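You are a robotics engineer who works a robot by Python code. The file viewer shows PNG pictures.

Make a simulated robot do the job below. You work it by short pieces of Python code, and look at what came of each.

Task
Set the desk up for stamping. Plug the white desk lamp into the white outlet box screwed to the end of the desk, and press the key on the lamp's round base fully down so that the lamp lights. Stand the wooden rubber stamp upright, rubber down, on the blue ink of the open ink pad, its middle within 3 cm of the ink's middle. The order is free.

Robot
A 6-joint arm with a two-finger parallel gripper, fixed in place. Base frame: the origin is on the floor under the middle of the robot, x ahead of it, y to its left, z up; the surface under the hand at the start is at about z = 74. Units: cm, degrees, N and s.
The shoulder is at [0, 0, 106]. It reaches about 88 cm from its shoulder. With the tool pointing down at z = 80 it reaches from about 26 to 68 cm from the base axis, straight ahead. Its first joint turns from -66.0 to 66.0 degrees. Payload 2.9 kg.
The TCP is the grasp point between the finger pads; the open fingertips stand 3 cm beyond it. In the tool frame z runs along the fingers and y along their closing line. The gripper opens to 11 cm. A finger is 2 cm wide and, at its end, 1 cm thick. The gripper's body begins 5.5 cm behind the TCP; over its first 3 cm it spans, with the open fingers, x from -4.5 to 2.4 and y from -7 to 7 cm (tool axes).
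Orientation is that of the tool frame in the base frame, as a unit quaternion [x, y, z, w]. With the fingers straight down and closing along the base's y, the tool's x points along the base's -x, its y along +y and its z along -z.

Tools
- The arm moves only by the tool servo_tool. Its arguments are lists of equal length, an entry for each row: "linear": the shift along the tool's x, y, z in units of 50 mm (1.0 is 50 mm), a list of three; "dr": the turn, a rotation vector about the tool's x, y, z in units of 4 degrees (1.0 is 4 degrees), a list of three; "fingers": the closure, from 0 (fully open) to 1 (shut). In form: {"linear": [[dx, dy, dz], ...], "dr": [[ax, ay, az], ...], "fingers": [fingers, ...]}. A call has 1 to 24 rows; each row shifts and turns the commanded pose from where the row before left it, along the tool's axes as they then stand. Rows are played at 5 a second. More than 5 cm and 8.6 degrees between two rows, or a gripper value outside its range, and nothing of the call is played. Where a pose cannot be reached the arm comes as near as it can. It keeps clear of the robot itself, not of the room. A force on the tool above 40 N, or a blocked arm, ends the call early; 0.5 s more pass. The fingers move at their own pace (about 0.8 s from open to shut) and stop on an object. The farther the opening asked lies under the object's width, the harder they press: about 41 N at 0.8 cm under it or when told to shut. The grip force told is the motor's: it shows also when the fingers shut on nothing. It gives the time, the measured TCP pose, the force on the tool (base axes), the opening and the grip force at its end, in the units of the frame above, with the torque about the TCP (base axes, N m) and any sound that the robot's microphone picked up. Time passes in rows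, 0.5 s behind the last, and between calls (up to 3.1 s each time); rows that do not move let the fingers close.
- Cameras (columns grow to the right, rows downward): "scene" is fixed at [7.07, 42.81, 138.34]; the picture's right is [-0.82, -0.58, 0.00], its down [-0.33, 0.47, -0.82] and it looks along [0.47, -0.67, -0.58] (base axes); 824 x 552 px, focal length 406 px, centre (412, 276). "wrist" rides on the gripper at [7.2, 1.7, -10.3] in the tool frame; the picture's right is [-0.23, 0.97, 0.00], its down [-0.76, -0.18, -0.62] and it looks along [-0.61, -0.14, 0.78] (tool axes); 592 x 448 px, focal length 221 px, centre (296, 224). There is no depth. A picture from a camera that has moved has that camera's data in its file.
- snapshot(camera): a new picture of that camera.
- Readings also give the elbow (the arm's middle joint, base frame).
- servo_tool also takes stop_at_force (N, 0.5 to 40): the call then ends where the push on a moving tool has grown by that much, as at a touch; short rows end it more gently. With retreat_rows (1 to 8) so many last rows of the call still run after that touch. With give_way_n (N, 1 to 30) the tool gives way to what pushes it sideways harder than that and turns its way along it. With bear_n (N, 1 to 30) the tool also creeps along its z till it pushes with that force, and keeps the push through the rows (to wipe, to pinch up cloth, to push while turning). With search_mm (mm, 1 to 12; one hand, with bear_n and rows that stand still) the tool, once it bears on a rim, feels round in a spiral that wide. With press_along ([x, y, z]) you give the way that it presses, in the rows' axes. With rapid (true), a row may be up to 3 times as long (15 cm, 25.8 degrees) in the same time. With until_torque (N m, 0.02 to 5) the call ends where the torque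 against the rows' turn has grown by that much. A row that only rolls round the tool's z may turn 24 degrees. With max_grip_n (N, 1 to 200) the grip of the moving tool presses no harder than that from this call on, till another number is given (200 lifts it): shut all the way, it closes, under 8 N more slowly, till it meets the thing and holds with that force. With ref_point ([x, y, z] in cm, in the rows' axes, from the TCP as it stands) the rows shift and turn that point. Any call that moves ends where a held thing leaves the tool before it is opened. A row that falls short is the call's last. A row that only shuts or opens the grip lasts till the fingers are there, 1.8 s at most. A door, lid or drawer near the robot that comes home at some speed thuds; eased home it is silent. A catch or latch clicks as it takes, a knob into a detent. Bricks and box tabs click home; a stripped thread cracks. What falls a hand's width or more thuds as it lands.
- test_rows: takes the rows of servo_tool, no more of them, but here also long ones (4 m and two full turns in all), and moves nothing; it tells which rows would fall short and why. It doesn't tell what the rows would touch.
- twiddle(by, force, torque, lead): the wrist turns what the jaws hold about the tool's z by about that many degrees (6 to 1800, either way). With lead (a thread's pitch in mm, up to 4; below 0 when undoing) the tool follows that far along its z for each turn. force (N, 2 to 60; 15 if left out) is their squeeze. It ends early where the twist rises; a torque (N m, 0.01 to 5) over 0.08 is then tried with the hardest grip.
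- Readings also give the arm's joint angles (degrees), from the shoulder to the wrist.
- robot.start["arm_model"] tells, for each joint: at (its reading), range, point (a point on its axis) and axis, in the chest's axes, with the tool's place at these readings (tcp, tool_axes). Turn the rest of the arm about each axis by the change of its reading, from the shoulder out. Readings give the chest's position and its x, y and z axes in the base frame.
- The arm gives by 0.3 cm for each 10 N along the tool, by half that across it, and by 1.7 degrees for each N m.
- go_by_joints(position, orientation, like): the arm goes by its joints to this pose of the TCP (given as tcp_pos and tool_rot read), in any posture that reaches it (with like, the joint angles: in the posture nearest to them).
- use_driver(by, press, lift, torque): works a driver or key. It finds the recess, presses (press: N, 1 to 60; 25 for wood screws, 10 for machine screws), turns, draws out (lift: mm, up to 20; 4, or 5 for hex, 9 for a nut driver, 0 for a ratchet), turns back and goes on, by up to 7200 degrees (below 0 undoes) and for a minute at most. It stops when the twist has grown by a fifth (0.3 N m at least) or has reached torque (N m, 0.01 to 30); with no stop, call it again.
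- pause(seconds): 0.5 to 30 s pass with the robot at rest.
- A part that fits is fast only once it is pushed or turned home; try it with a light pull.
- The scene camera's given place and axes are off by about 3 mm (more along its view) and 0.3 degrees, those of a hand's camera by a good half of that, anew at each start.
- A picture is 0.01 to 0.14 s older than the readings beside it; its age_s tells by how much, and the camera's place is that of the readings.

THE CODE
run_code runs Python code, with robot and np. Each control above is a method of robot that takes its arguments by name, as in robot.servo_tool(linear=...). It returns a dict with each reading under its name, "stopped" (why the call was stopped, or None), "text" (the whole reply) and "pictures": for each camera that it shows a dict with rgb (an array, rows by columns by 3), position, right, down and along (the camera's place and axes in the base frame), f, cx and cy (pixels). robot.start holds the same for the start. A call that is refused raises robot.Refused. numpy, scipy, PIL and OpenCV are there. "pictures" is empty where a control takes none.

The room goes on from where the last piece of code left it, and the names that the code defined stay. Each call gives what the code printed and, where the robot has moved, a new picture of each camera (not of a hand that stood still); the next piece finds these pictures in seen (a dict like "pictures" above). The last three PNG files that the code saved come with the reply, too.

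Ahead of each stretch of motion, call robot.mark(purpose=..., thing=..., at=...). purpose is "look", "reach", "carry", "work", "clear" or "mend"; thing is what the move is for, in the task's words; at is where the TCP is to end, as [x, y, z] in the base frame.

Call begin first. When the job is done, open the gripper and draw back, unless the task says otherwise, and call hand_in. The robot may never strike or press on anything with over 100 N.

Request:
begin()

```text
The code runs in /workdir/runs/start0.
time: 0.0
tcp_pos: [24.1, -30.33, 114.17]
tool_rot: [0.001, 1.0, 0.0, 0.0]
force: [0.4, 0.5, 0.6]
ft_torque: [-0.01, 0.0, 0.0]
width: 11.0
grip_force: 0.0
joint angles: [51.5, 8.5, 0.0, 100.8, 0.1, 70.7, -51.7]
elbow: [5.08, -6.67, 141.74]
chest position: [-0.0, 0.06, 106.02]
chest axes: [[1.0, 0.0, 0.0], [0.0, 1.0, 0.0], [0.0, 0.0, 1.0]]
at 0 s; pictures: scene, wrist
```

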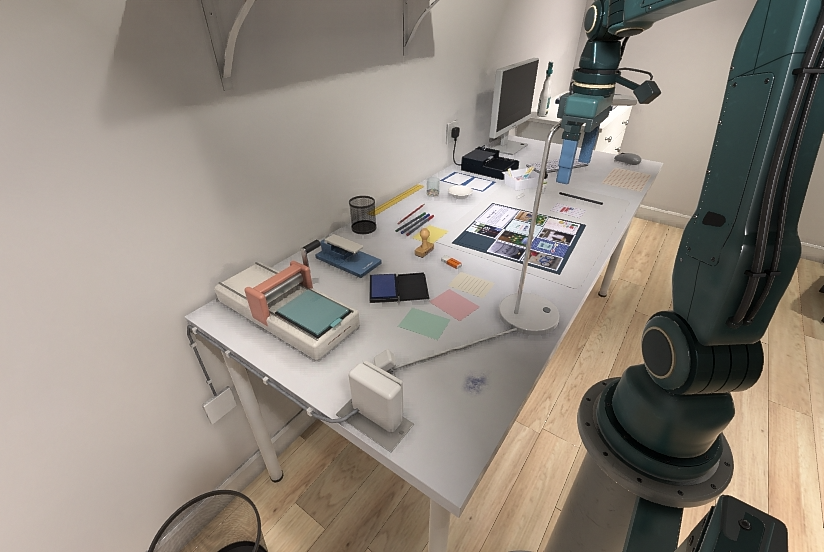

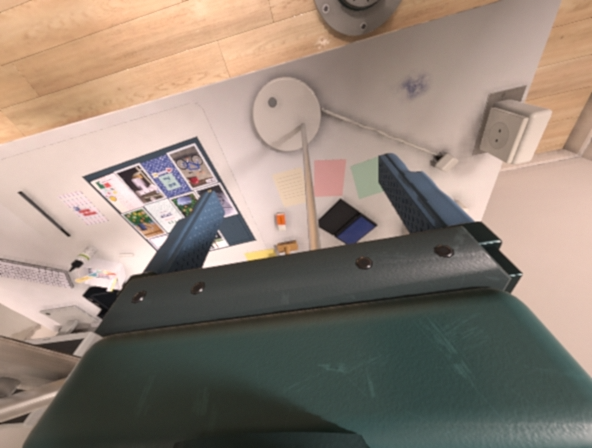

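```python
from PIL import Image
import pprint
S=robot.start
for k,v in S.items():
    if k!='pictures': print(k, v)
for c,p in S['pictures'].items():
    print(c,{k:v for k,v in p.items() if k!='rgb'})
def crop(p,box,s,name):
    im=Image.fromarray(p['rgb']).crop(box)
    im=im.resize((im.width*s,im.height*s),Image.BICUBIC); im.save(name)
P0=S['pictures']
crop(P0['scene'],(300,320,460,470),6,'a.png')
crop(P0['scene'],(340,190,580,350),5,'b.png')
crop(P0['wrist'],(400,60,580,200),6,'c.png')
```

```text
stopped None
text time: 0.0
tcp_pos: [24.1, -30.33, 114.17]
tool_rot: [0.001, 1.0, 0.0, 0.0]
force: [0.4, 0.5, 0.6]
ft_torque: [-0.01, 0.0, 0.0]
width: 11.0
grip_force: 0.0
joint angles: [51.5, 8.5, 0.0, 100.8, 0.1, 70.7, -51.7]
elbow: [5.08, -6.67, 141.74]
chest position: [-0.0, 0.06, 106.02]
chest axes: [[1.0, 0.0, 0.0], [0.0, 1.0, 0.0], [0.0, 0.0, 1.0]]
time 0.0
tcp_pos [24.1, -30.33, 114.17]
tool_rot [0.001, 1.0, 0.0, 0.0]
force [0.4, 0.5, 0.6]
ft_torque [-0.01, 0.0, 0.0]
width 11.0
grip_force 0.0
joint angles [51.5, 8.5, 0.0, 100.8, 0.1, 70.7, -51.7]
elbow [5.08, -6.67, 141.74]
chest position [-0.0, 0.06, 106.02]
chest axes [[1.0, 0.0, 0.0], [0.0, 1.0, 0.0], [0.0, 0.0, 1.0]]
arm_model {'at': [51.54, 8.52, 0.0, 100.78, 0.14, 70.71, -51.69], 'range': [[-64.0, 64.0], [-84.0, 118.0], [0.0, 0.0], [2.0, 147.0], [-84.0, 84.0], [-115.0, 115.0], [-172.0, 172.0]], 'point': [[0.0, 0.0, -11.9], [0.0, 0.0, 0.0], [1.02, -1.28, 10.89], [5.17, -6.51, 35.88], [20.58, -25.91, 30.29], [24.12, -30.39, 28.29], [24.12, -30.39, 21.69]], 'axis': [[0.0, 0.0, -1.0], [0.7831, 0.6219, 0.0], [0.0, 0.0, 0.0], [0.7831, 0.6219, 0.0], [-0.2056, 0.2589, -0.9438], [0.7845, 0.6202, -0.0008], [-0.0008, -0.0002, -1.0]], 'slides': [False, False, False, False, False, False, False], 'tcp': [24.1, -30.4, 8.19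], 'tool_axes': [[-1.0, -0.0002, 0.0008], [-0.0002, 1.0, -0.0002], [-0.0008, -0.0002, -1.0]]}
scene {'position': array([  7.07,  42.81, 138.34]), 'right': array([-0.8174, -0.576 ,  0.    ]), 'down': array([-0.3328,  0.4723, -0.8162]), 'along': array([ 0.4702, -0.6672, -0.5778]), 'f': 406.5, 'cx': 412.0, 'cy': 276.0, 'age_s': 0.027}
wrist {'position': array([ 16.79, -28.67, 124.58]), 'right': array([2.286e-01, 9.735e-01, 7.000e-04]), 'down': array([ 0.7614, -0.1792,  0.6231]), 'along': array([ 0.6068, -0.1418, -0.7821]), 'f': 221.3, 'cx': 296.0, 'cy': 224.0, 'age_s': 0.038}
at 0 s; pictures: a.png, b.png, c.png
```

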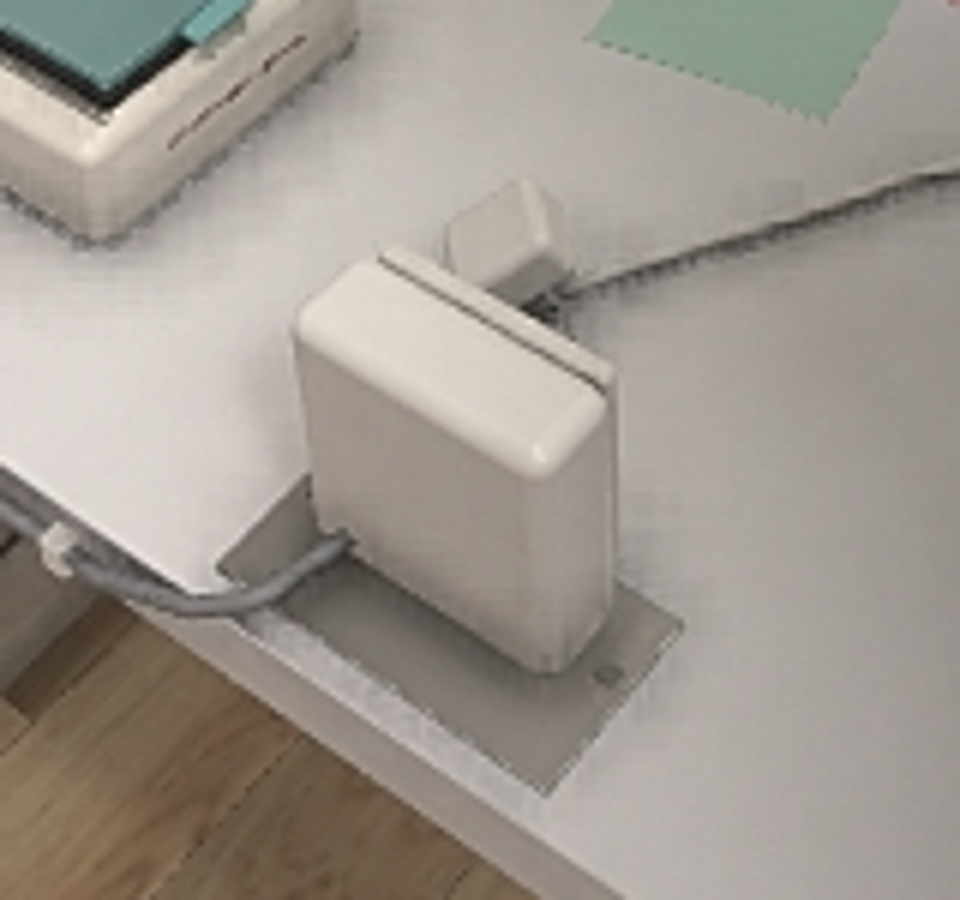

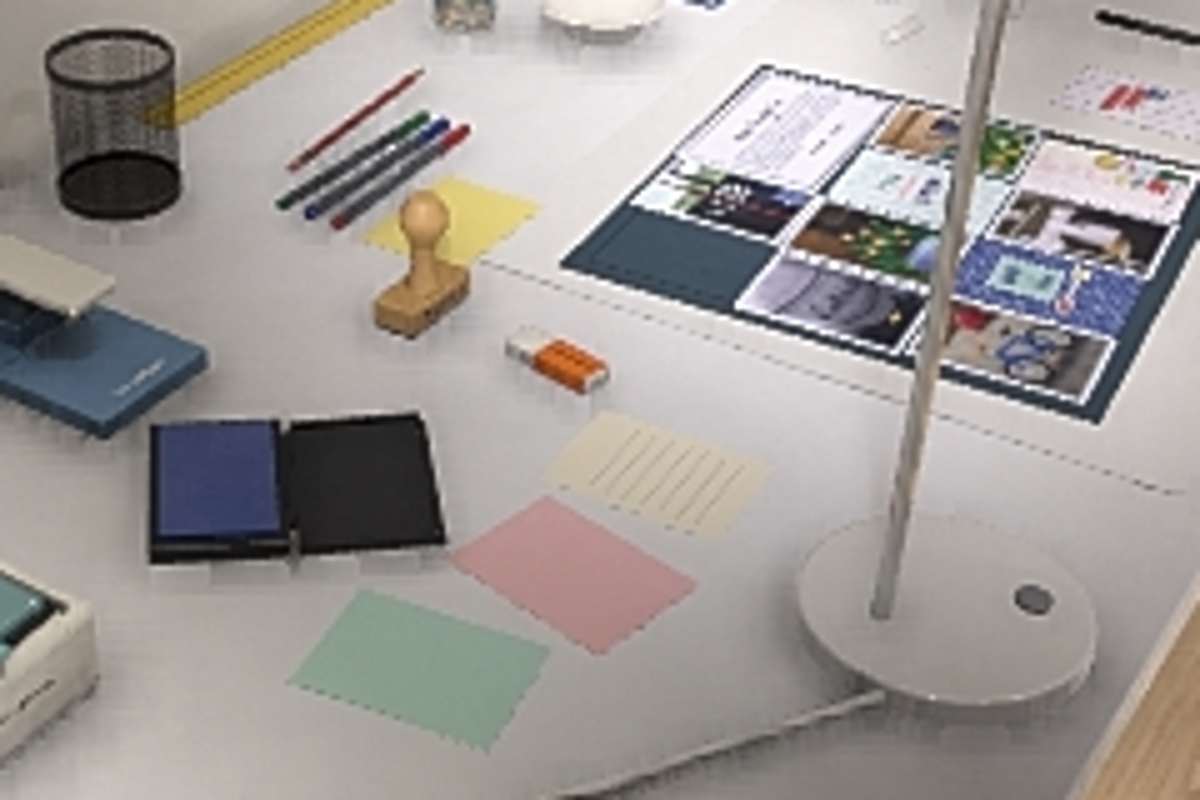

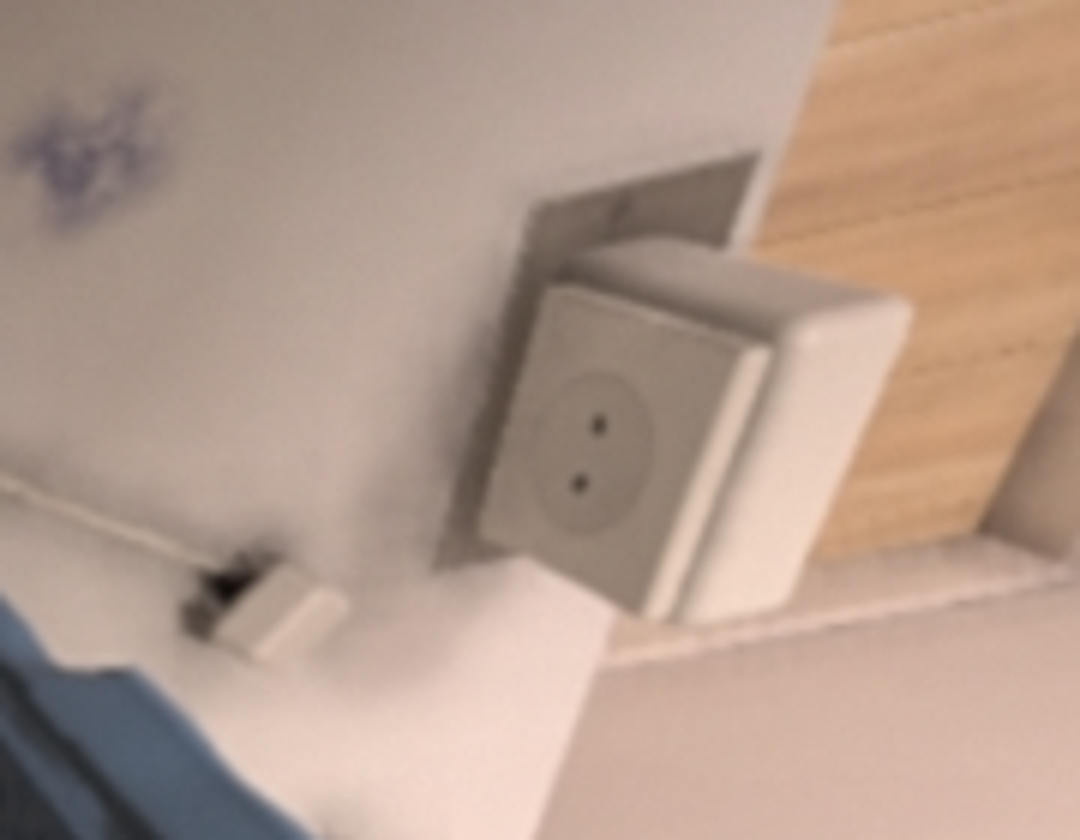

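```python
from scipy.spatial.transform import Rotation as Rot
def ray(p,u,v):
    d=np.array(p['along'])+np.array(p['right'])*(u-p['cx'])/p['f']+np.array(p['down'])*(v-p['cy'])/p['f']
    return np.array(p['position'],float), d/np.linalg.norm(d)
def onz(p,u,v,z):
    o,d=ray(p,u,v); return o+d*(z-o[2])/d[2]
def proj(p,X):
    d=np.array(X,float)-p['position']; z=d@p['along']
    return np.array([p['cx']+p['f']*(d@p['right'])/z, p['cy']+p['f']*(d@p['down'])/z])
def tri(*obs):
    A=np.zeros((3,3));b=np.zeros(3)
    for p,u,v in obs:
        o,d=ray(p,u,v);M=np.eye(3)-np.outer(d,d);A+=M;b+=M@o
    X=np.linalg.solve(A,b)
    return X.round(2),[ (proj(p,X)-[u,v]).round(1) for p,u,v in obs]
np.set_printoptions(precision=2,suppress=True)
crop(P0['scene'],(480,20,680,220),5,'a.png')
crop(P0['wrist'],(230,60,400,270),5,'b.png')
crop(P0['wrist'],(420,135,475,185),18,'c.png')
sc=P0['scene'];wr=P0['wrist']
```

```text
at 0 s; pictures: a.png, b.png, c.png
```

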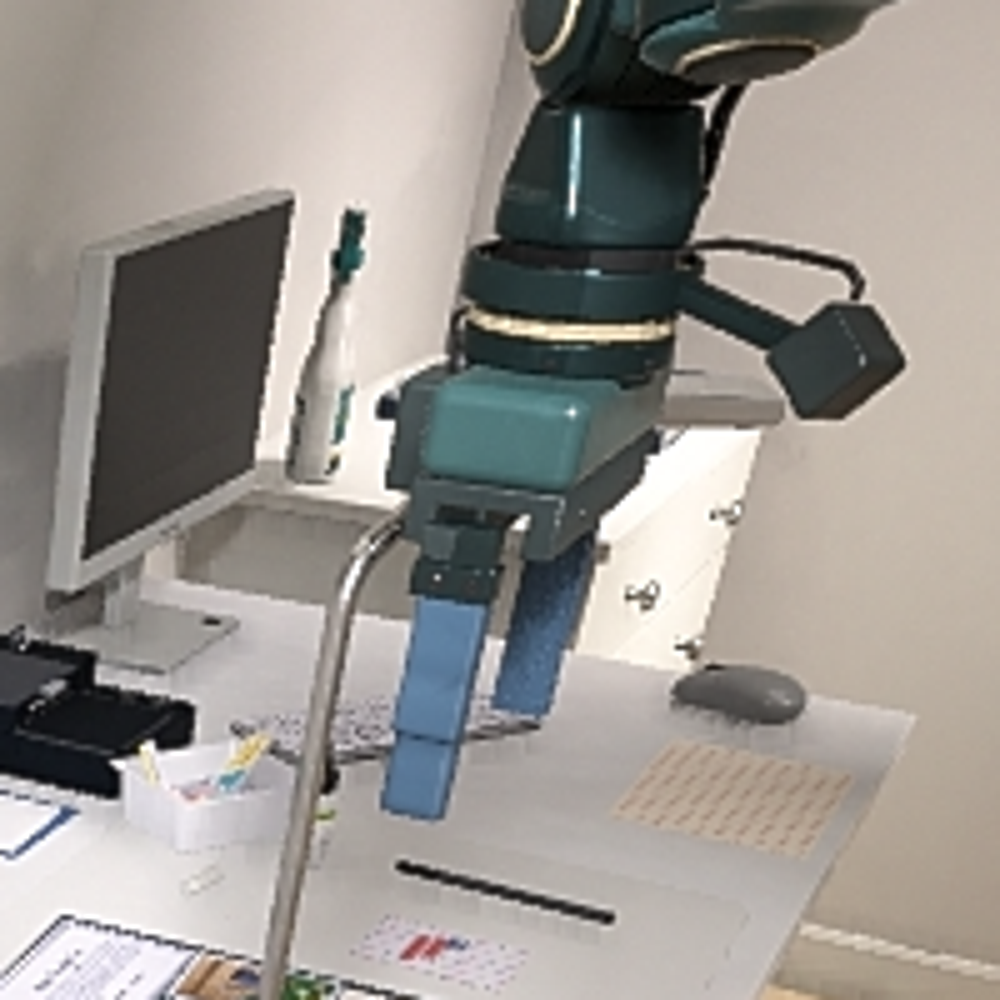

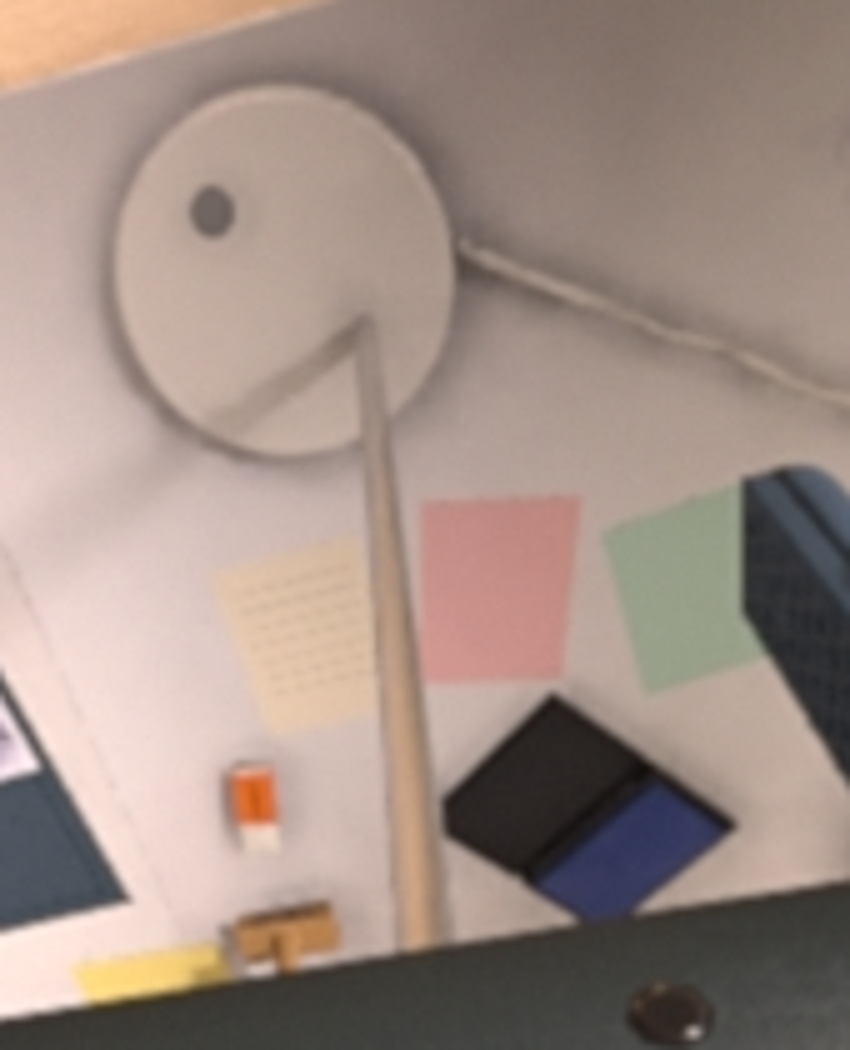

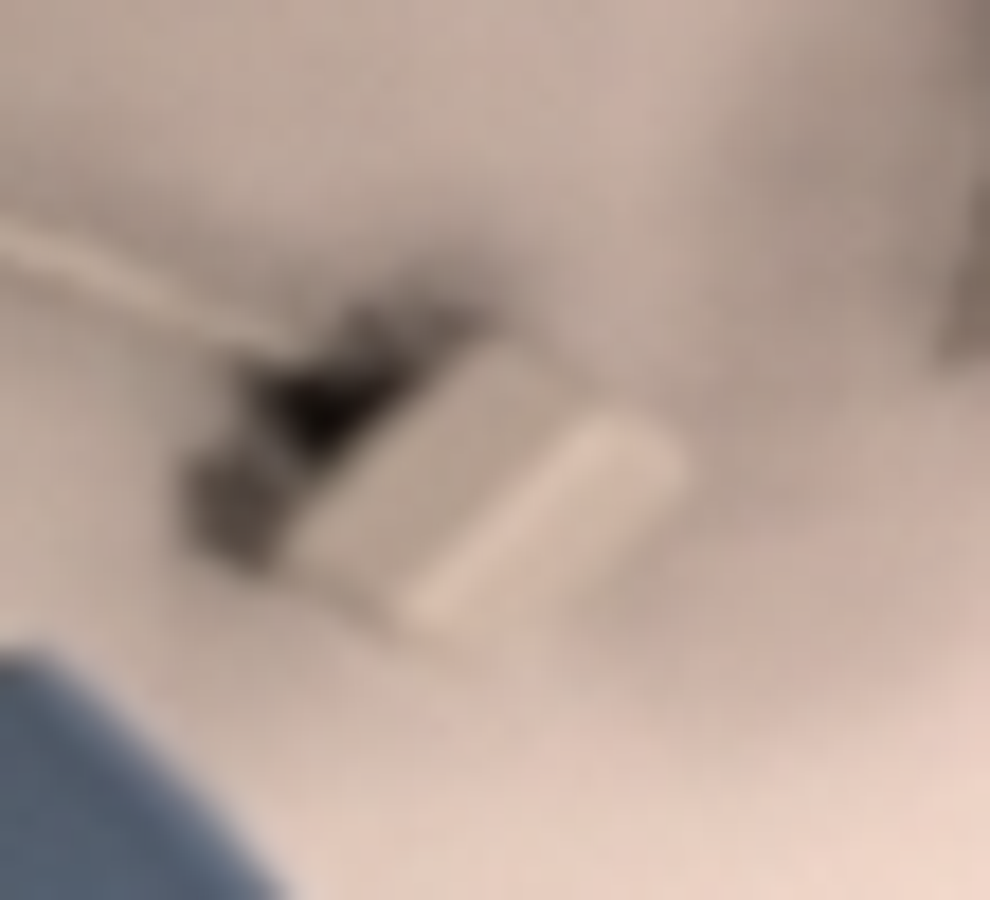

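```python
def sA(x,y): return (sc,300+x/6,320+y/6)
def sB(x,y): return (sc,340+x/5,190+y/5)
def wB(x,y): return (wr,230+x/5,60+y/5)
def wC(x,y): return (wr,400+x/6,60+y/6)
def wD(x,y): return (wr,420+x/18,135+y/18)
print('key',tri(sB(1033,599),wB(212,211)))
print('pole',tri(sB(881,614),wB(366,320)))
print('pink',tri(sB(697,585),wB(421,499)),tri(sB(599,657),wB(581,495)),tri(sB(451,559),wB(562,679)),tri(sB(547,495),wB(424,682)))
print('green',tri(sB(551,648),wB(603,533)),tri(sB(363,588),wB(650,695)))
print('pad',tri(sB(447,541),wB(554,692)),tri(sB(149,545),wB(736,826)),tri(sB(419,411),wB(443,805)))
print('plate',tri(sA(686,624),wC(532,206)),tri(sA(547,796),wC(762,150)))
print('outlet top',tri(sA(612,372),wC(757,347)),tri(sA(392,243),wC(645,615)),tri(sA(540,462),wC(908,303)))
print('plug top',tri(sA(527,180),wD(410,610)),tri(sA(545,245),wD(610,415)))
print('plug top',tri(sA(495,240),wD(545,520)))
print('cord',tri(sB(882,694),wB(465,245)))
print('stamp',tri(sB(415,320),wB(333,905)),tri(sB(470,272),wB(237,920)))
for n,o in dict(stampbot=sB(415,338),sb2=sB(470,290),sb3=sB(376,322),cordend=sA(565,295)).items(): print(n,onz(*o,74))
crop(sc,(365,340,410,385),22,'a.png')
crop(sc,(405,220,445,265),22,'b.png')
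crop(wr,(470,90,560,170),12,'c.png')
```

```text
key (array([ 23.54, -34.89,  77.07]), [array([-0.7, -0.3]), array([-0.3, -0.9])])
pole (array([ 28.85, -29.98,  76.91]), [array([-0.2, -0.1]), array([-0. , -0.2])])
pink (array([ 37.68, -29.17,  74.93]), [array([0.1, 0.1]), array([0. , 0.1])]) (array([ 39.1 , -21.9 ,  74.91]), [array([-0.3, -0.2]), array([-0. , -0.3])]) (array([ 48.62, -23.79,  75.17]), [array([-0.4, -0.4]), array([-0.1, -0.5])]) (array([ 47.2 , -30.78,  75.33]), [array([-0.1, -0.1]), array([ 0. , -0.1])])
green (array([ 41.19, -21.06,  75.  ]), [array([-0.2, -0.2]), array([-0. , -0.2])]) (array([ 50.77, -19.4 ,  75.17]), [array([-0.1, -0.1]), array([-0. , -0.1])])
pad (array([ 49.13, -24.32,  75.64]), [array([-0.1, -0.1]), array([ 0. , -0.1])]) (array([ 60.52, -15.22,  75.86]), [array([0.4, 0.6]), array([0.1, 0.7])]) (array([ 54.93, -31.1 ,  76.79]), [array([1.3, 1.5]), array([0.4, 1.9])])
plate (array([32.27,  6.54, 74.72]), [array([-0.7, -0.6]), array([-0. , -0.8])]) (array([32.29, 13.28, 74.68]), [array([-0.6, -0.5]), array([ 0. , -0.7])])
outlet top (array([34.53,  6.76, 84.56]), [array([-0.1, -0.1]), array([-0., -0.])]) (array([42.65,  6.59, 84.47]), [array([0.2, 0.3]), array([0. , 0.4])]) (array([34.26, 10.35, 84.56]), [array([0.1, 0.1]), array([-0. ,  0.2])])
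plug top (array([44.53, -1.93, 78.92]), [array([0. , 0.1]), array([0. , 0.1])]) (array([42.39, -0.04, 78.86]), [array([-0.2, -0.2]), array([-0. , -0.3])])
plug top (array([44.31,  0.09, 77.9 ]), [array([0.2, 0.2]), array([0. , 0.3])])
cord (array([ 27.  , -25.63,  76.28]), [array([-1. , -0.5]), array([-0.3, -1.2])])
stamp (array([ 60.49, -38.67,  76.78]), [array([0.5, 0.7]), array([0.2, 0.9])]) (array([ 60.43, -44.51,  76.95]), [array([0.8, 1.2]), array([0.2, 1.4])])
stampbot [ 62.17 -40.96  74.  ]
sb2 [ 62.44 -47.35  74.  ]
sb3 [ 65.03 -41.08  74.  ]
cordend [43.22 -2.08 74.  ]
at 0 s; pictures: a.png, b.png, c.png
```

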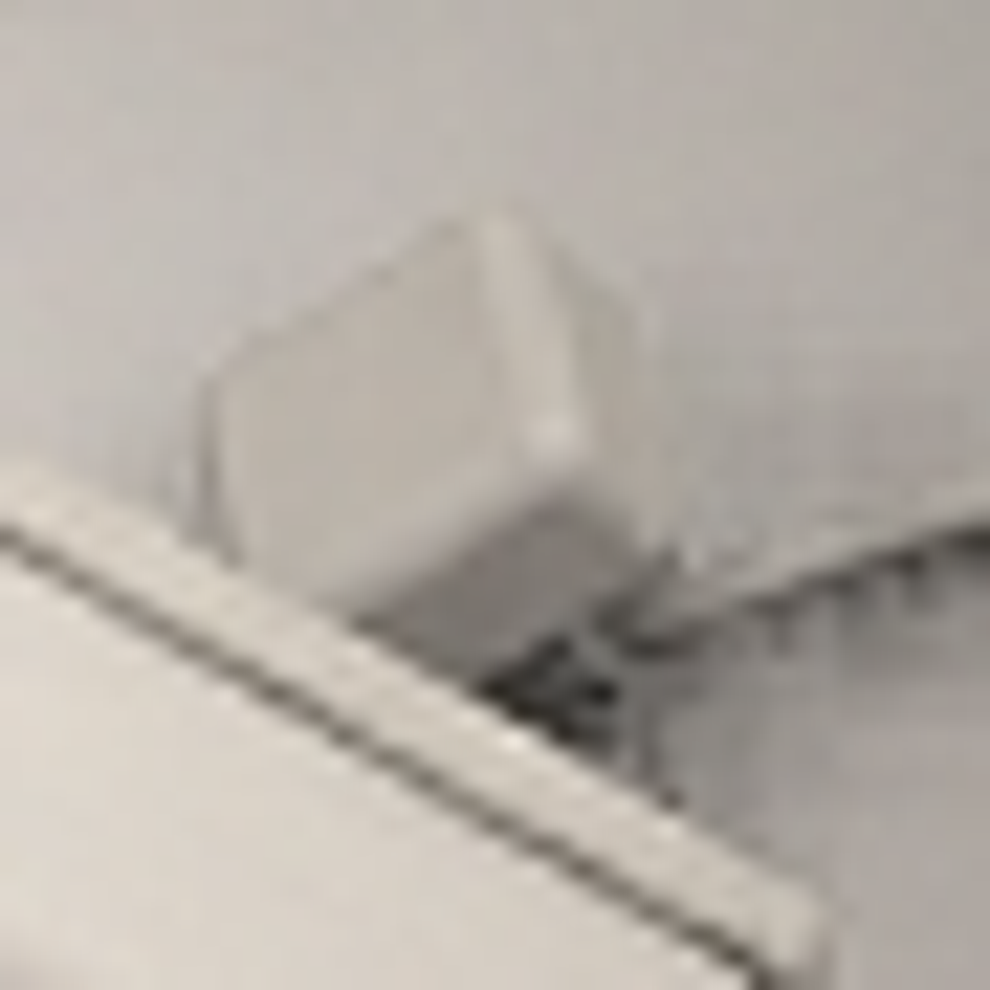

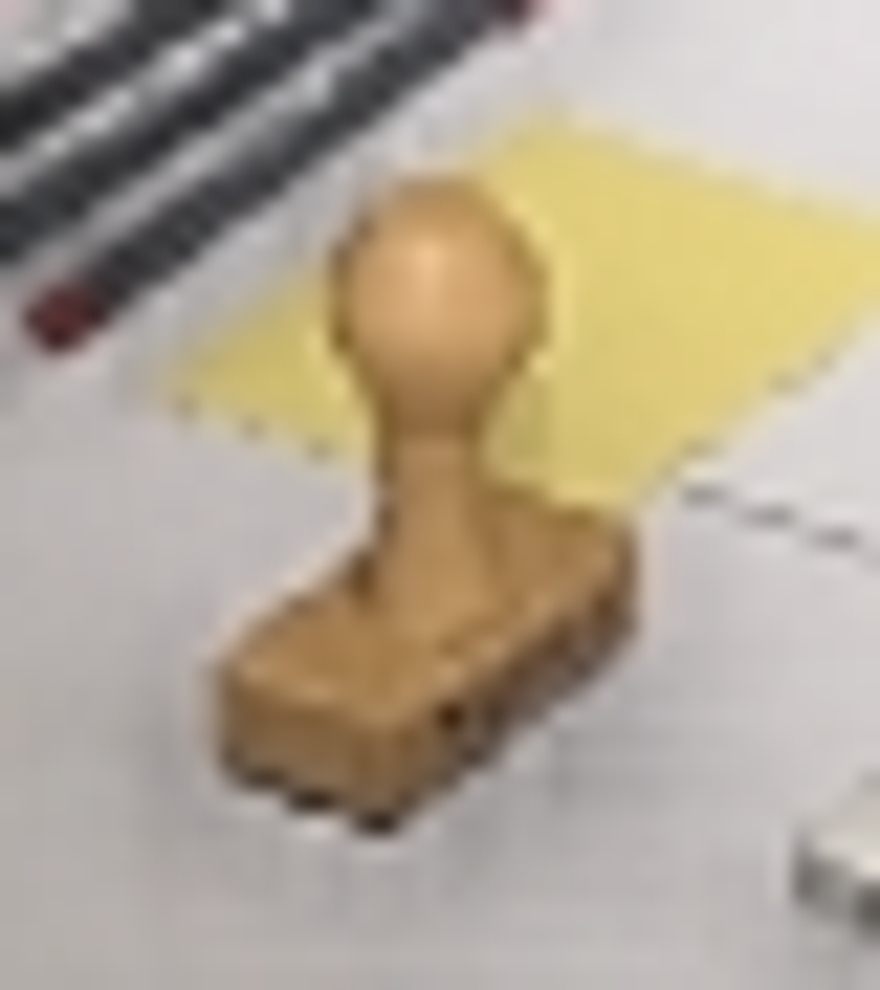

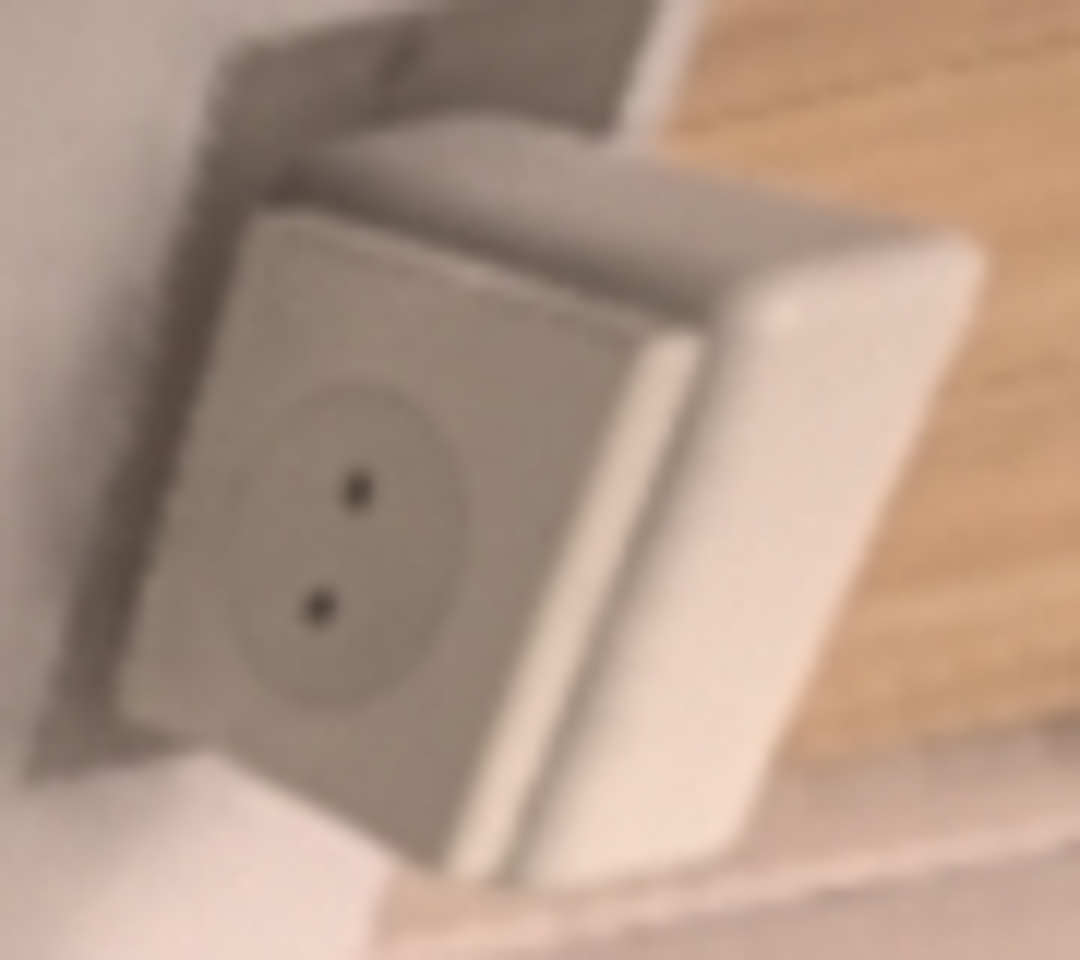

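```python
crop(wr,(0,240,160,448),5,'a.png')
crop(sc,(530,70,660,160),9,'b.png')
pts=[onz(*wB(x,y),77) for x,y in [(115,270),(285,85),(457,280),(290,457),(160,135),(410,140),(415,400),(165,405)]]
pts=np.array(pts);print(pts)
A=np.c_[2*pts[:,:2],np.ones(8)];s=np.linalg.lstsq(A,(pts[:,:2]**2).sum(1),rcond=None)[0];print(s[:2],np.sqrt(s[2]+s[0]**2+s[1]**2))
crop(sc,(0,0,824,552),2,'c.png')
```

```text
[[ 24.8  -39.21  77.  ]
 [ 20.44 -31.15  77.  ]
 [ 28.24 -26.16  77.  ]
 [ 33.61 -34.37  77.  ]
 [ 20.88 -36.02  77.  ]
 [ 23.14 -27.09  77.  ]
 [ 32.46 -28.62  77.  ]
 [ 30.24 -38.96  77.  ]]
[ 27.   -32.83] 6.8433781450978
at 0 s; pictures: a.png, b.png, c.png
```

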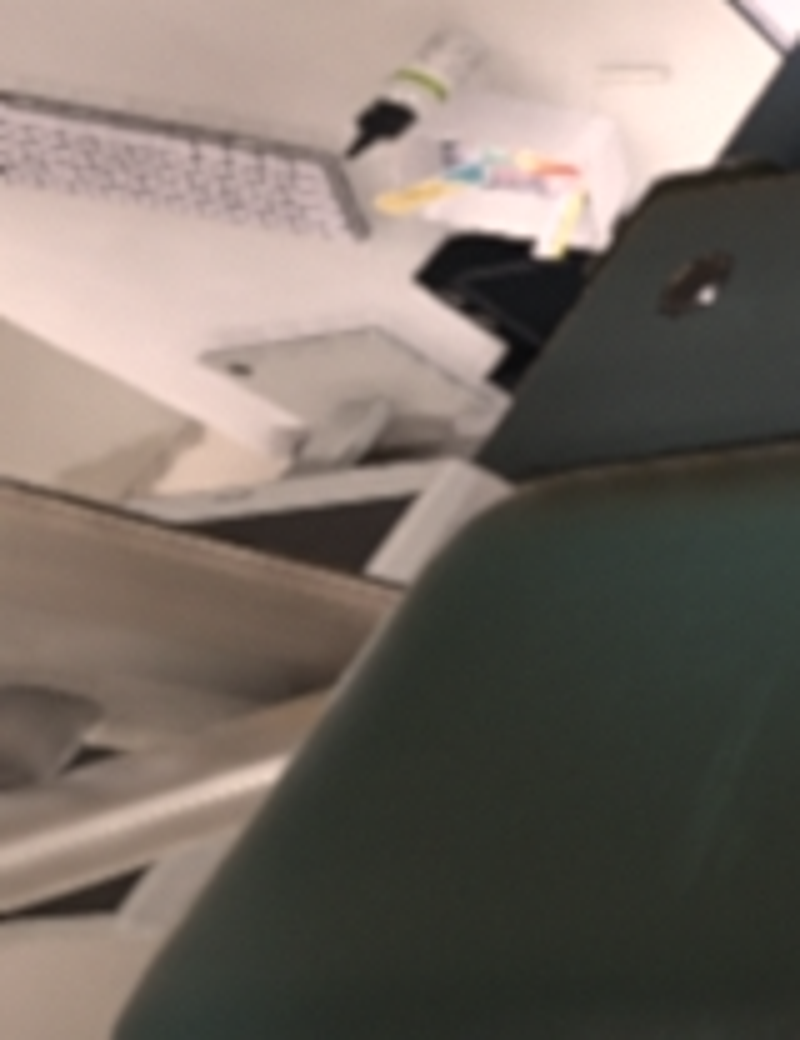

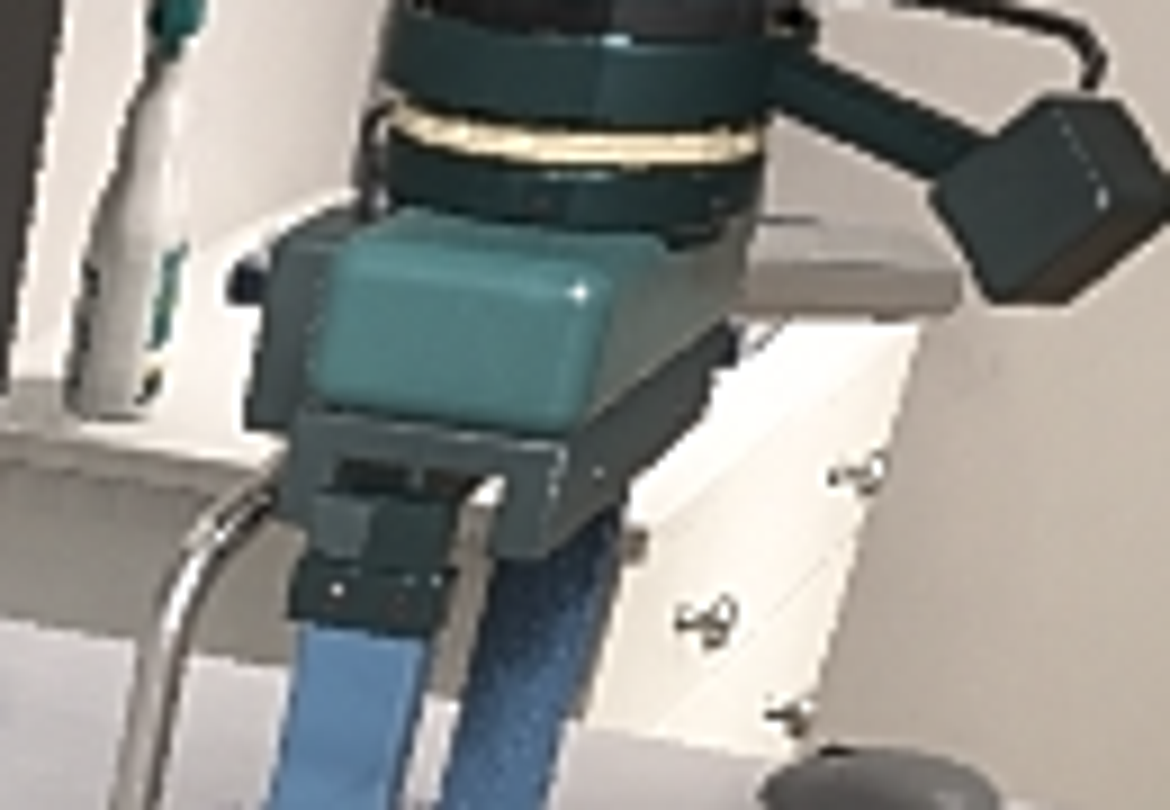

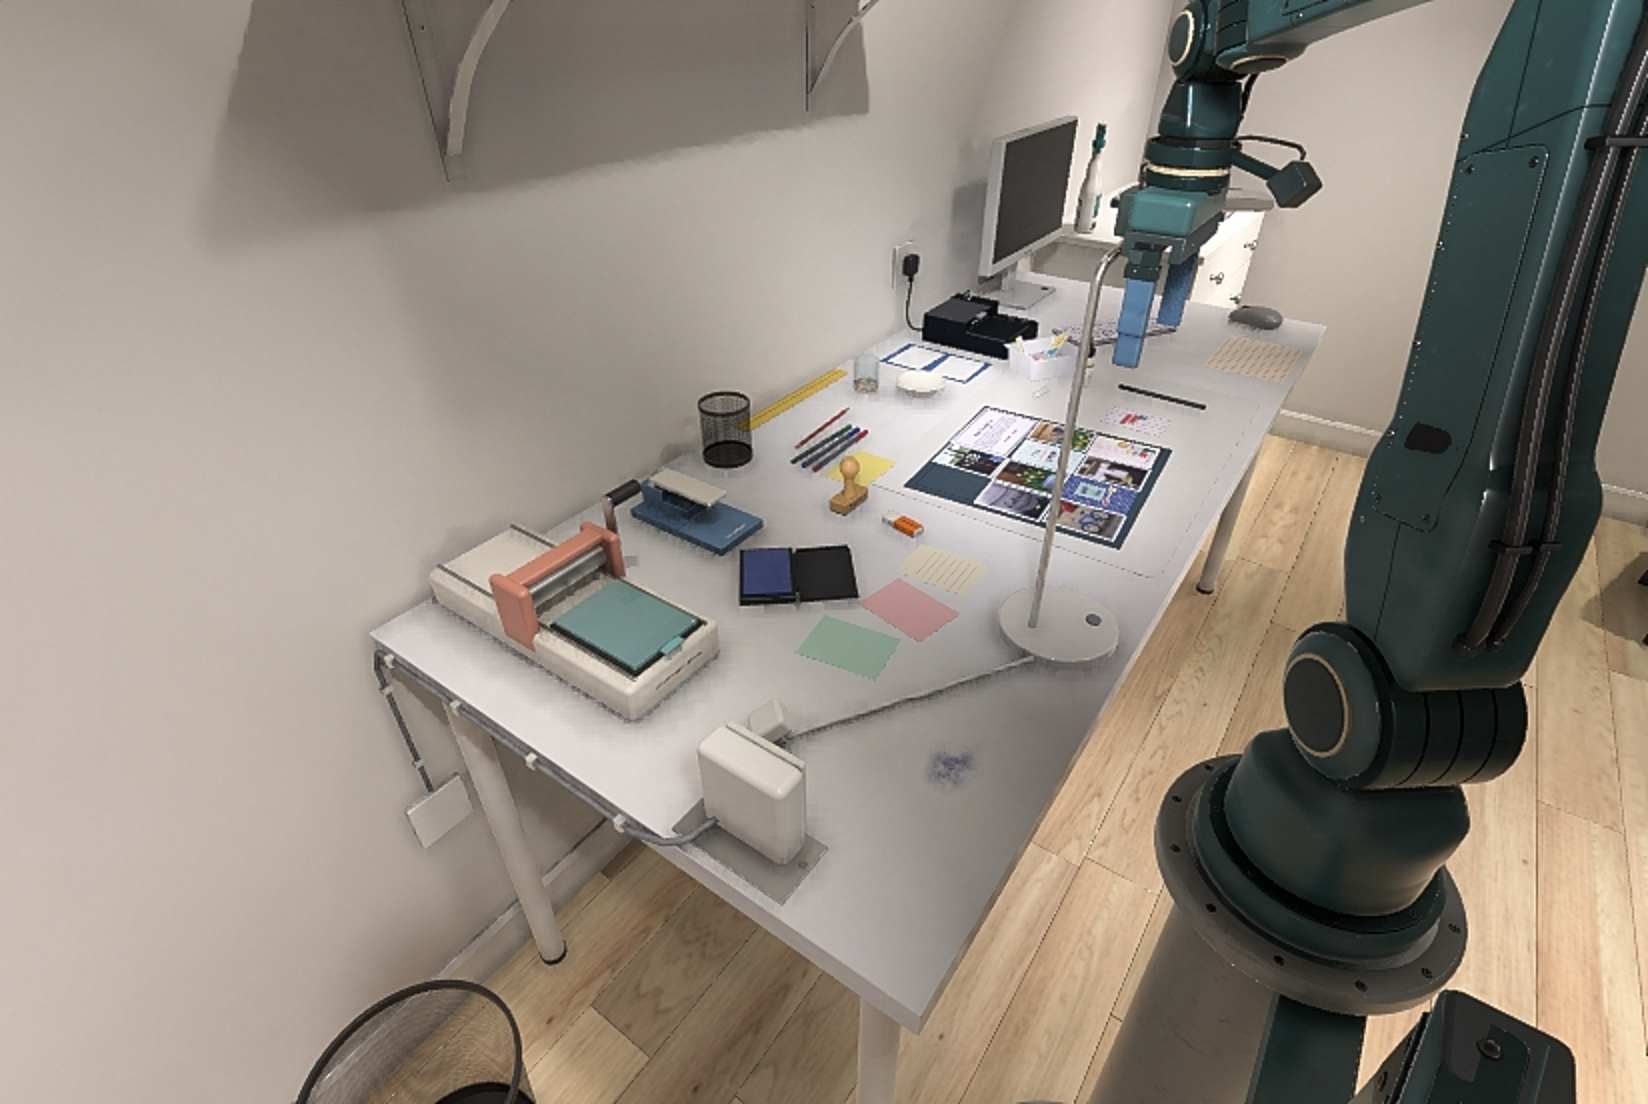

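```python
from scipy.optimize import least_squares
from scipy.interpolate import CubicSpline, PchipInterpolator
from scipy.spatial.transform import Slerp, RotationSpline
AM=S['arm_model'];CH=np.array(S['chest position'])
def fk(q):
    R=np.eye(3);t=np.zeros(3);pts=[]
    for i in range(7):
        p=np.array(AM['point'][i]);a=np.array(AM['axis'][i])
        pts.append(R@p+t+CH)
        if np.linalg.norm(a)>0:
            Ri=Rot.from_rotvec(a/np.linalg.norm(a)*np.radians(q[i]-AM['at'][i])).as_matrix()
            t=t+R@(p-Ri@p);R=R@Ri
    return R@np.array(AM['tcp'])+t+CH, R@np.array(AM['tool_axes']).T, np.array(pts)
def ik(p,R,q0):
    def f(q):
        P,Q,_=fk(q);return np.r_[P-p,20*Rot.from_matrix(Q@R.as_matrix().T).as_rotvec(),q[2]]
    s=least_squares(f,q0);return s.x,np.linalg.norm(s.fun)
R0=Rot.from_quat([0,1,0,0])
def ori(yaw,lean=0,side=0):
    # yaw: azimuth of tool -x; lean: fingers tip toward that azimuth
    return Rot.from_euler('z',yaw,degrees=True)*Rot.from_euler('x',side,degrees=True)*Rot.from_euler('y',-lean,degrees=True)*R0
last=S; grip=0.0
def cur(): return np.array(last['tcp_pos']),Rot.from_quat(last['tool_rot'])
def path(wps,v=3.5,w=6.5,start=None,n=None):
    p0,r0=start or cur()
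    P=np.array([p0]+[np.array(x[0],float) for x in wps]);Rs=Rot.concatenate([r0]+[x[1] for x in wps])
    d=[max(np.linalg.norm(P[i+1]-P[i])/v,np.degrees((Rs[i].inv()*Rs[i+1]).magnitude())/w,1e-3) for i in range(len(wps))]
    T=np.r_[0,np.cumsum(d)]
    cp=PchipInterpolator(T,P);sl=Slerp(T,Rs)
    n=n or int(np.ceil(T[-1]))+2
    wt=np.ones(n)
    if n>=5: wt[[0,-1]]=.35;wt[[1,-2]]=.75
    elif n>=3: wt[[0,-1]]=.6
    s=np.clip(np.cumsum(wt)/wt.sum()*T[-1],0,T[-1])
    return [(p0,r0)]+[(cp(x),sl(x)) for x in s]
def rows(ps,f=None):
    L=[];D=[]
    for (a,ra),(b,rb) in zip(ps[:-1],ps[1:]):
        L.append((ra.inv().apply(b-a)/5).tolist());D.append((np.degrees((ra.inv()*rb).as_rotvec())/4).tolist())
    n=len(L)
    F=[grip]*n if f is None else (list(f) if hasattr(f,'__len__') else np.linspace(grip,f,n+1)[1:].tolist())
    return dict(linear=L,dr=D,fingers=F)
def run(r,**k):
    global last,grip
    last=robot.servo_tool(**r,**k);grip=r['fingers'][-1];print(last['text']);return last
POLE=np.array([28.9,-30.0])
def check(ps,q=None,every=2):
    q=np.array(last['joint angles']) if q is None else q
    for i,(p,r) in enumerate(ps):
        q,e=ik(p,r,q);_,_,J=fk(q)
        ch=np.vstack([np.linspace(J[1],J[3],15),np.linspace(J[3],J[5],15),np.linspace(J[5],p,10)])
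        def dist(c): return np.sqrt(((c[:,:2]-POLE)**2).sum(1)+np.maximum(c[:,2]-120,0)**2).min()
        body=p+r.apply([[x,y,z] for x in(-4.5,2.4) for y in np.linspace(-7,7,8) for z in(-5.5,-11)]+[[10,2,-12]])
        if i%every==0 or i==len(ps)-1: print(i,p.round(1),q.round(0),round(e,2),'arm-pole %.1f body-pole %.1f'%(dist(ch),dist(body)))
    return q
for z in (75.5,76):
    c=np.array([onz(*sB(x,y),z) for x,y in [(160,425),(274,422),(281,532),(159,535)]]);print(c,c.mean(0))
def sS(x,y): return (sc,405+x/22,220+y/22)
for z in (76.9,):
    print([onz(*sS(x,y),z) for x,y in [(222,672),(385,722),(635,528),(490,485)]])
print([onz(*sS(x,y),75) for x,y in [(230,780),(380,832)]])
print([onz(*sS(437,290),z) for z in (81,81.5,82)])
W1=[((23.3,-21,114.2),ori(0)),((29,-9,110),ori(0,0))]
ps=path(W1);q=check(ps)
G=ori(-58,38);K=np.array([61.8,-41.9,81.5])
ps2=path([((46,-16,101),ori(-25,18)),(K-G.apply([0,0,9]),G)],start=ps[-1]);q=check(ps2,q)
check(path([(K,G)],start=ps2[-1]),q)
```

```text
[[ 67.25 -23.95  75.5 ]
 [ 62.42 -27.7   75.5 ]
 [ 56.35 -20.27  75.5 ]
 [ 61.18 -16.57  75.5 ]] [ 61.8  -22.12  75.5 ]
[[ 66.77 -23.42  76.  ]
 [ 61.98 -27.14  76.  ]
 [ 55.96 -19.77  76.  ]
 [ 60.75 -16.1   76.  ]] [ 61.37 -21.6   76.  ]
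[array([ 63.63, -38.98,  76.9 ]), array([ 61.2 , -39.19,  76.9 ]), array([ 61.2 , -45.17,  76.9 ]), array([ 63.41, -44.99,  76.9 ])]
[array([ 63.74, -39.35,  75.  ]), array([ 61.42, -39.44,  75.  ])]
[array([ 62.96, -42.9 ,  81.  ]), array([ 62.47, -42.15,  81.5 ]), array([ 61.99, -41.41,  82.  ])]
0 [ 24.1 -30.3 114.2] [ 52.   9.   0. 101.   0.  71. -51.] 0.0 arm-pole 4.8 body-pole 0.7
2 [ 23.5 -26.7 114.2] [ 49.   4.  -0. 107.   0.  70. -49.] 0.0 arm-pole 6.4 body-pole 1.0
4 [ 23.3 -20.4 114.2] [ 41.  -3.  -0. 114.   0.  69. -41.] 0.0 arm-pole 11.1 body-pole 2.8
6 [ 25.  -14.6 112.9] [ 30.  -6.  -0. 119.   0.  66. -30.] 0.0 arm-pole 15.9 body-pole 8.4
8 [ 28.2  -9.9 110.5] [ 19.  -3.   0. 121.   0.  62. -19.] 0.0 arm-pole 20.1 body-pole 13.5
9 [ 29.  -9. 110.] [ 17.  -2.   0. 121.   0.  61. -17.] 0.0 arm-pole 21.0 body-pole 14.2
0 [ 29.  -9. 110.] [ 17.  -2.   0. 121.   0.  61. -17.] 0.0 arm-pole 21.0 body-pole 14.2
2 [ 32.6  -9.8 108.4] [ 17.   3.   0. 119.  -0.  55. -12.] 0.0 arm-pole 20.6 body-pole 13.5
4 [ 38.7 -11.8 105.4] [ 17.  12.   0. 115.   0.  44.  -4.] 0.0 arm-pole 20.4 body-pole 13.2
6 [ 44.  -14.6 102.4] [ 18.  20.   0. 110.   2.  35.   2.] 0.0 arm-pole 20.2 body-pole 13.3
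8 [ 48.2 -17.8  99.4] [ 18.  27.  -0. 105.   5.  27.   8.] 0.0 arm-pole 19.5 body-pole 14.0
10 [ 51.9 -22.1  96.4] [19. 36. -0. 98. 10. 22. 13.] 0.0 arm-pole 18.6 body-pole 15.0
12 [ 55.2 -27.4  93.3] [21. 45.  0. 89. 14. 18. 17.] 0.0 arm-pole 17.3 body-pole 16.4
14 [ 57.8 -33.5  90.3] [23. 54.  0. 78. 18. 16. 20.] 0.0 arm-pole 15.6 body-pole 18.4
16 [ 58.9 -37.2  88.6] [25. 60. -0. 70. 20. 16. 21.] 0.0 arm-pole 14.5 body-pole 19.8
0 [ 58.9 -37.2  88.6] [25. 60. -0. 70. 20. 16. 21.] 0.0 arm-pole 14.5 body-pole 19.8
2 [ 59.9 -38.8  86.2] [26. 65.  0. 64. 20. 17. 20.] 0.0 arm-pole 13.9 body-pole 21.1
4 [ 61.5 -41.4  82.3] [28. 74.  0. 52. 19. 20. 18.] 0.0 arm-pole 13.0 body-pole 23.4
5 [ 61.8 -41.9  81.5] [28. 76. -0. 48. 19. 21. 18.] 0.0 arm-pole 12.8 body-pole 23.8
at 0 s; pictures: none, as the robot has not moved
```

```python
K=np.array([62.2,-41.9,81.5])
robot.mark(purpose='reach',thing='wooden rubber stamp',at=K.tolist())
ps=path([((23.0,-26,114.8),ori(0)),((23.3,-18,114.2),ori(0)),((31,-9,107),ori(0,0))])
check(ps)
r=rows(ps,0.0)
print(robot.test_rows(**r)['text'])
run(r)
```

```text
0 [ 24.1 -30.3 114.2] [ 52.   9.   0. 101.   0.  71. -51.] 0.0 arm-pole 4.8 body-pole 0.7
2 [ 23.1 -26.9 114.8] [ 49.   3.  -0. 106.   0.  71. -49.] 0.0 arm-pole 6.6 body-pole 1.4
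4 [ 23.2 -20.3 114.5] [ 41.  -4.   0. 114.   0.  69. -41.] 0.0 arm-pole 11.3 body-pole 2.9
6 [ 24.2 -15.  113.2] [ 32.  -7.  -0. 120.   0.  67. -32.] 0.0 arm-pole 15.7 body-pole 8.0
8 [ 28.1 -10.8 109.7] [ 21.  -2.   0. 122.   0.  60. -21.] 0.0 arm-pole 19.3 body-pole 12.7
10 [ 31.  -9. 107.] [ 16.   3.  -0. 122.   0.  55. -16.] 0.0 arm-pole 21.1 body-pole 14.0
every row is in reach
time: 2.5
tcp_pos: [30.92, -8.86, 107.03]
tool_rot: [0.001, 1.0, 0.0, -0.001]
force: [1.1, 0.2, 0.7]
ft_torque: [0.0, 0.02, 0.01]
width: 11.0
grip_force: 0.0
joint angles: [16.1, 3.0, 0.0, 121.6, 0.1, 55.4, -16.2]
elbow: [4.78, -1.33, 142.4]
joints allow a turn about the tool's z of: [180.0, -150.0]
chest position: [-0.0, 0.06, 106.02]
chest axes: [[1.0, 0.0, 0.0], [0.0, 1.0, 0.0], [0.0, 0.0, 1.0]]
at 3 s; pictures: scene, wrist
```

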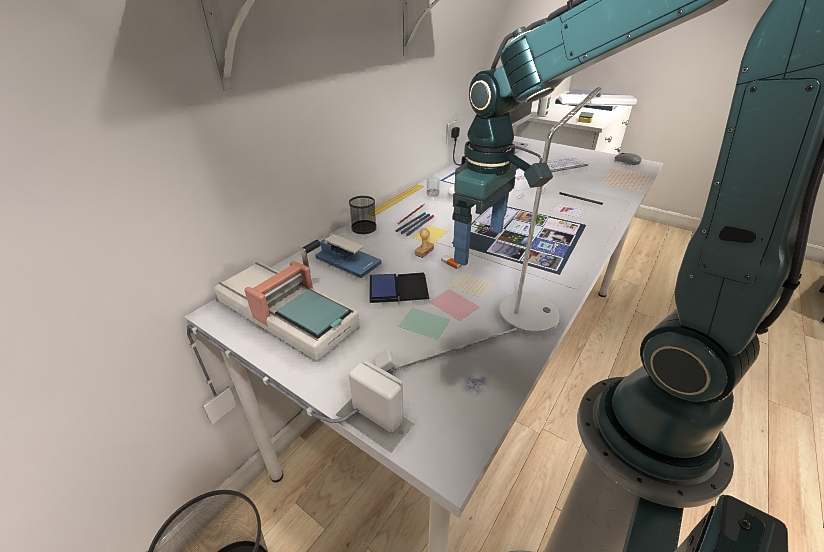

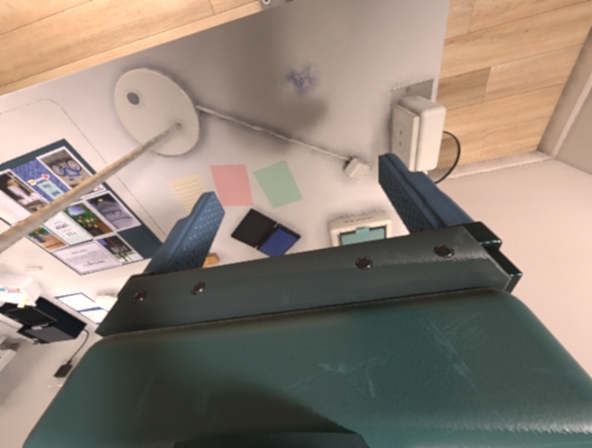

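```python
def avg(cam,n=6):
    ps=[robot.snapshot(camera=cam)['pictures'][cam] for _ in range(n)]
    p=dict(ps[-1]);p['rgb']=np.mean([x['rgb'].astype(float) for x in ps],0).round().astype(np.uint8);return p
w1=avg('wrist');s1=avg('scene')
crop(w1,(330,140,385,190),18,'a.png')
crop(w1,(380,70,470,190),9,'b.png')
crop(s1,(520,70,650,170),8,'c.png')
```

```text
at 3 s; pictures: a.png, b.png, c.png
```

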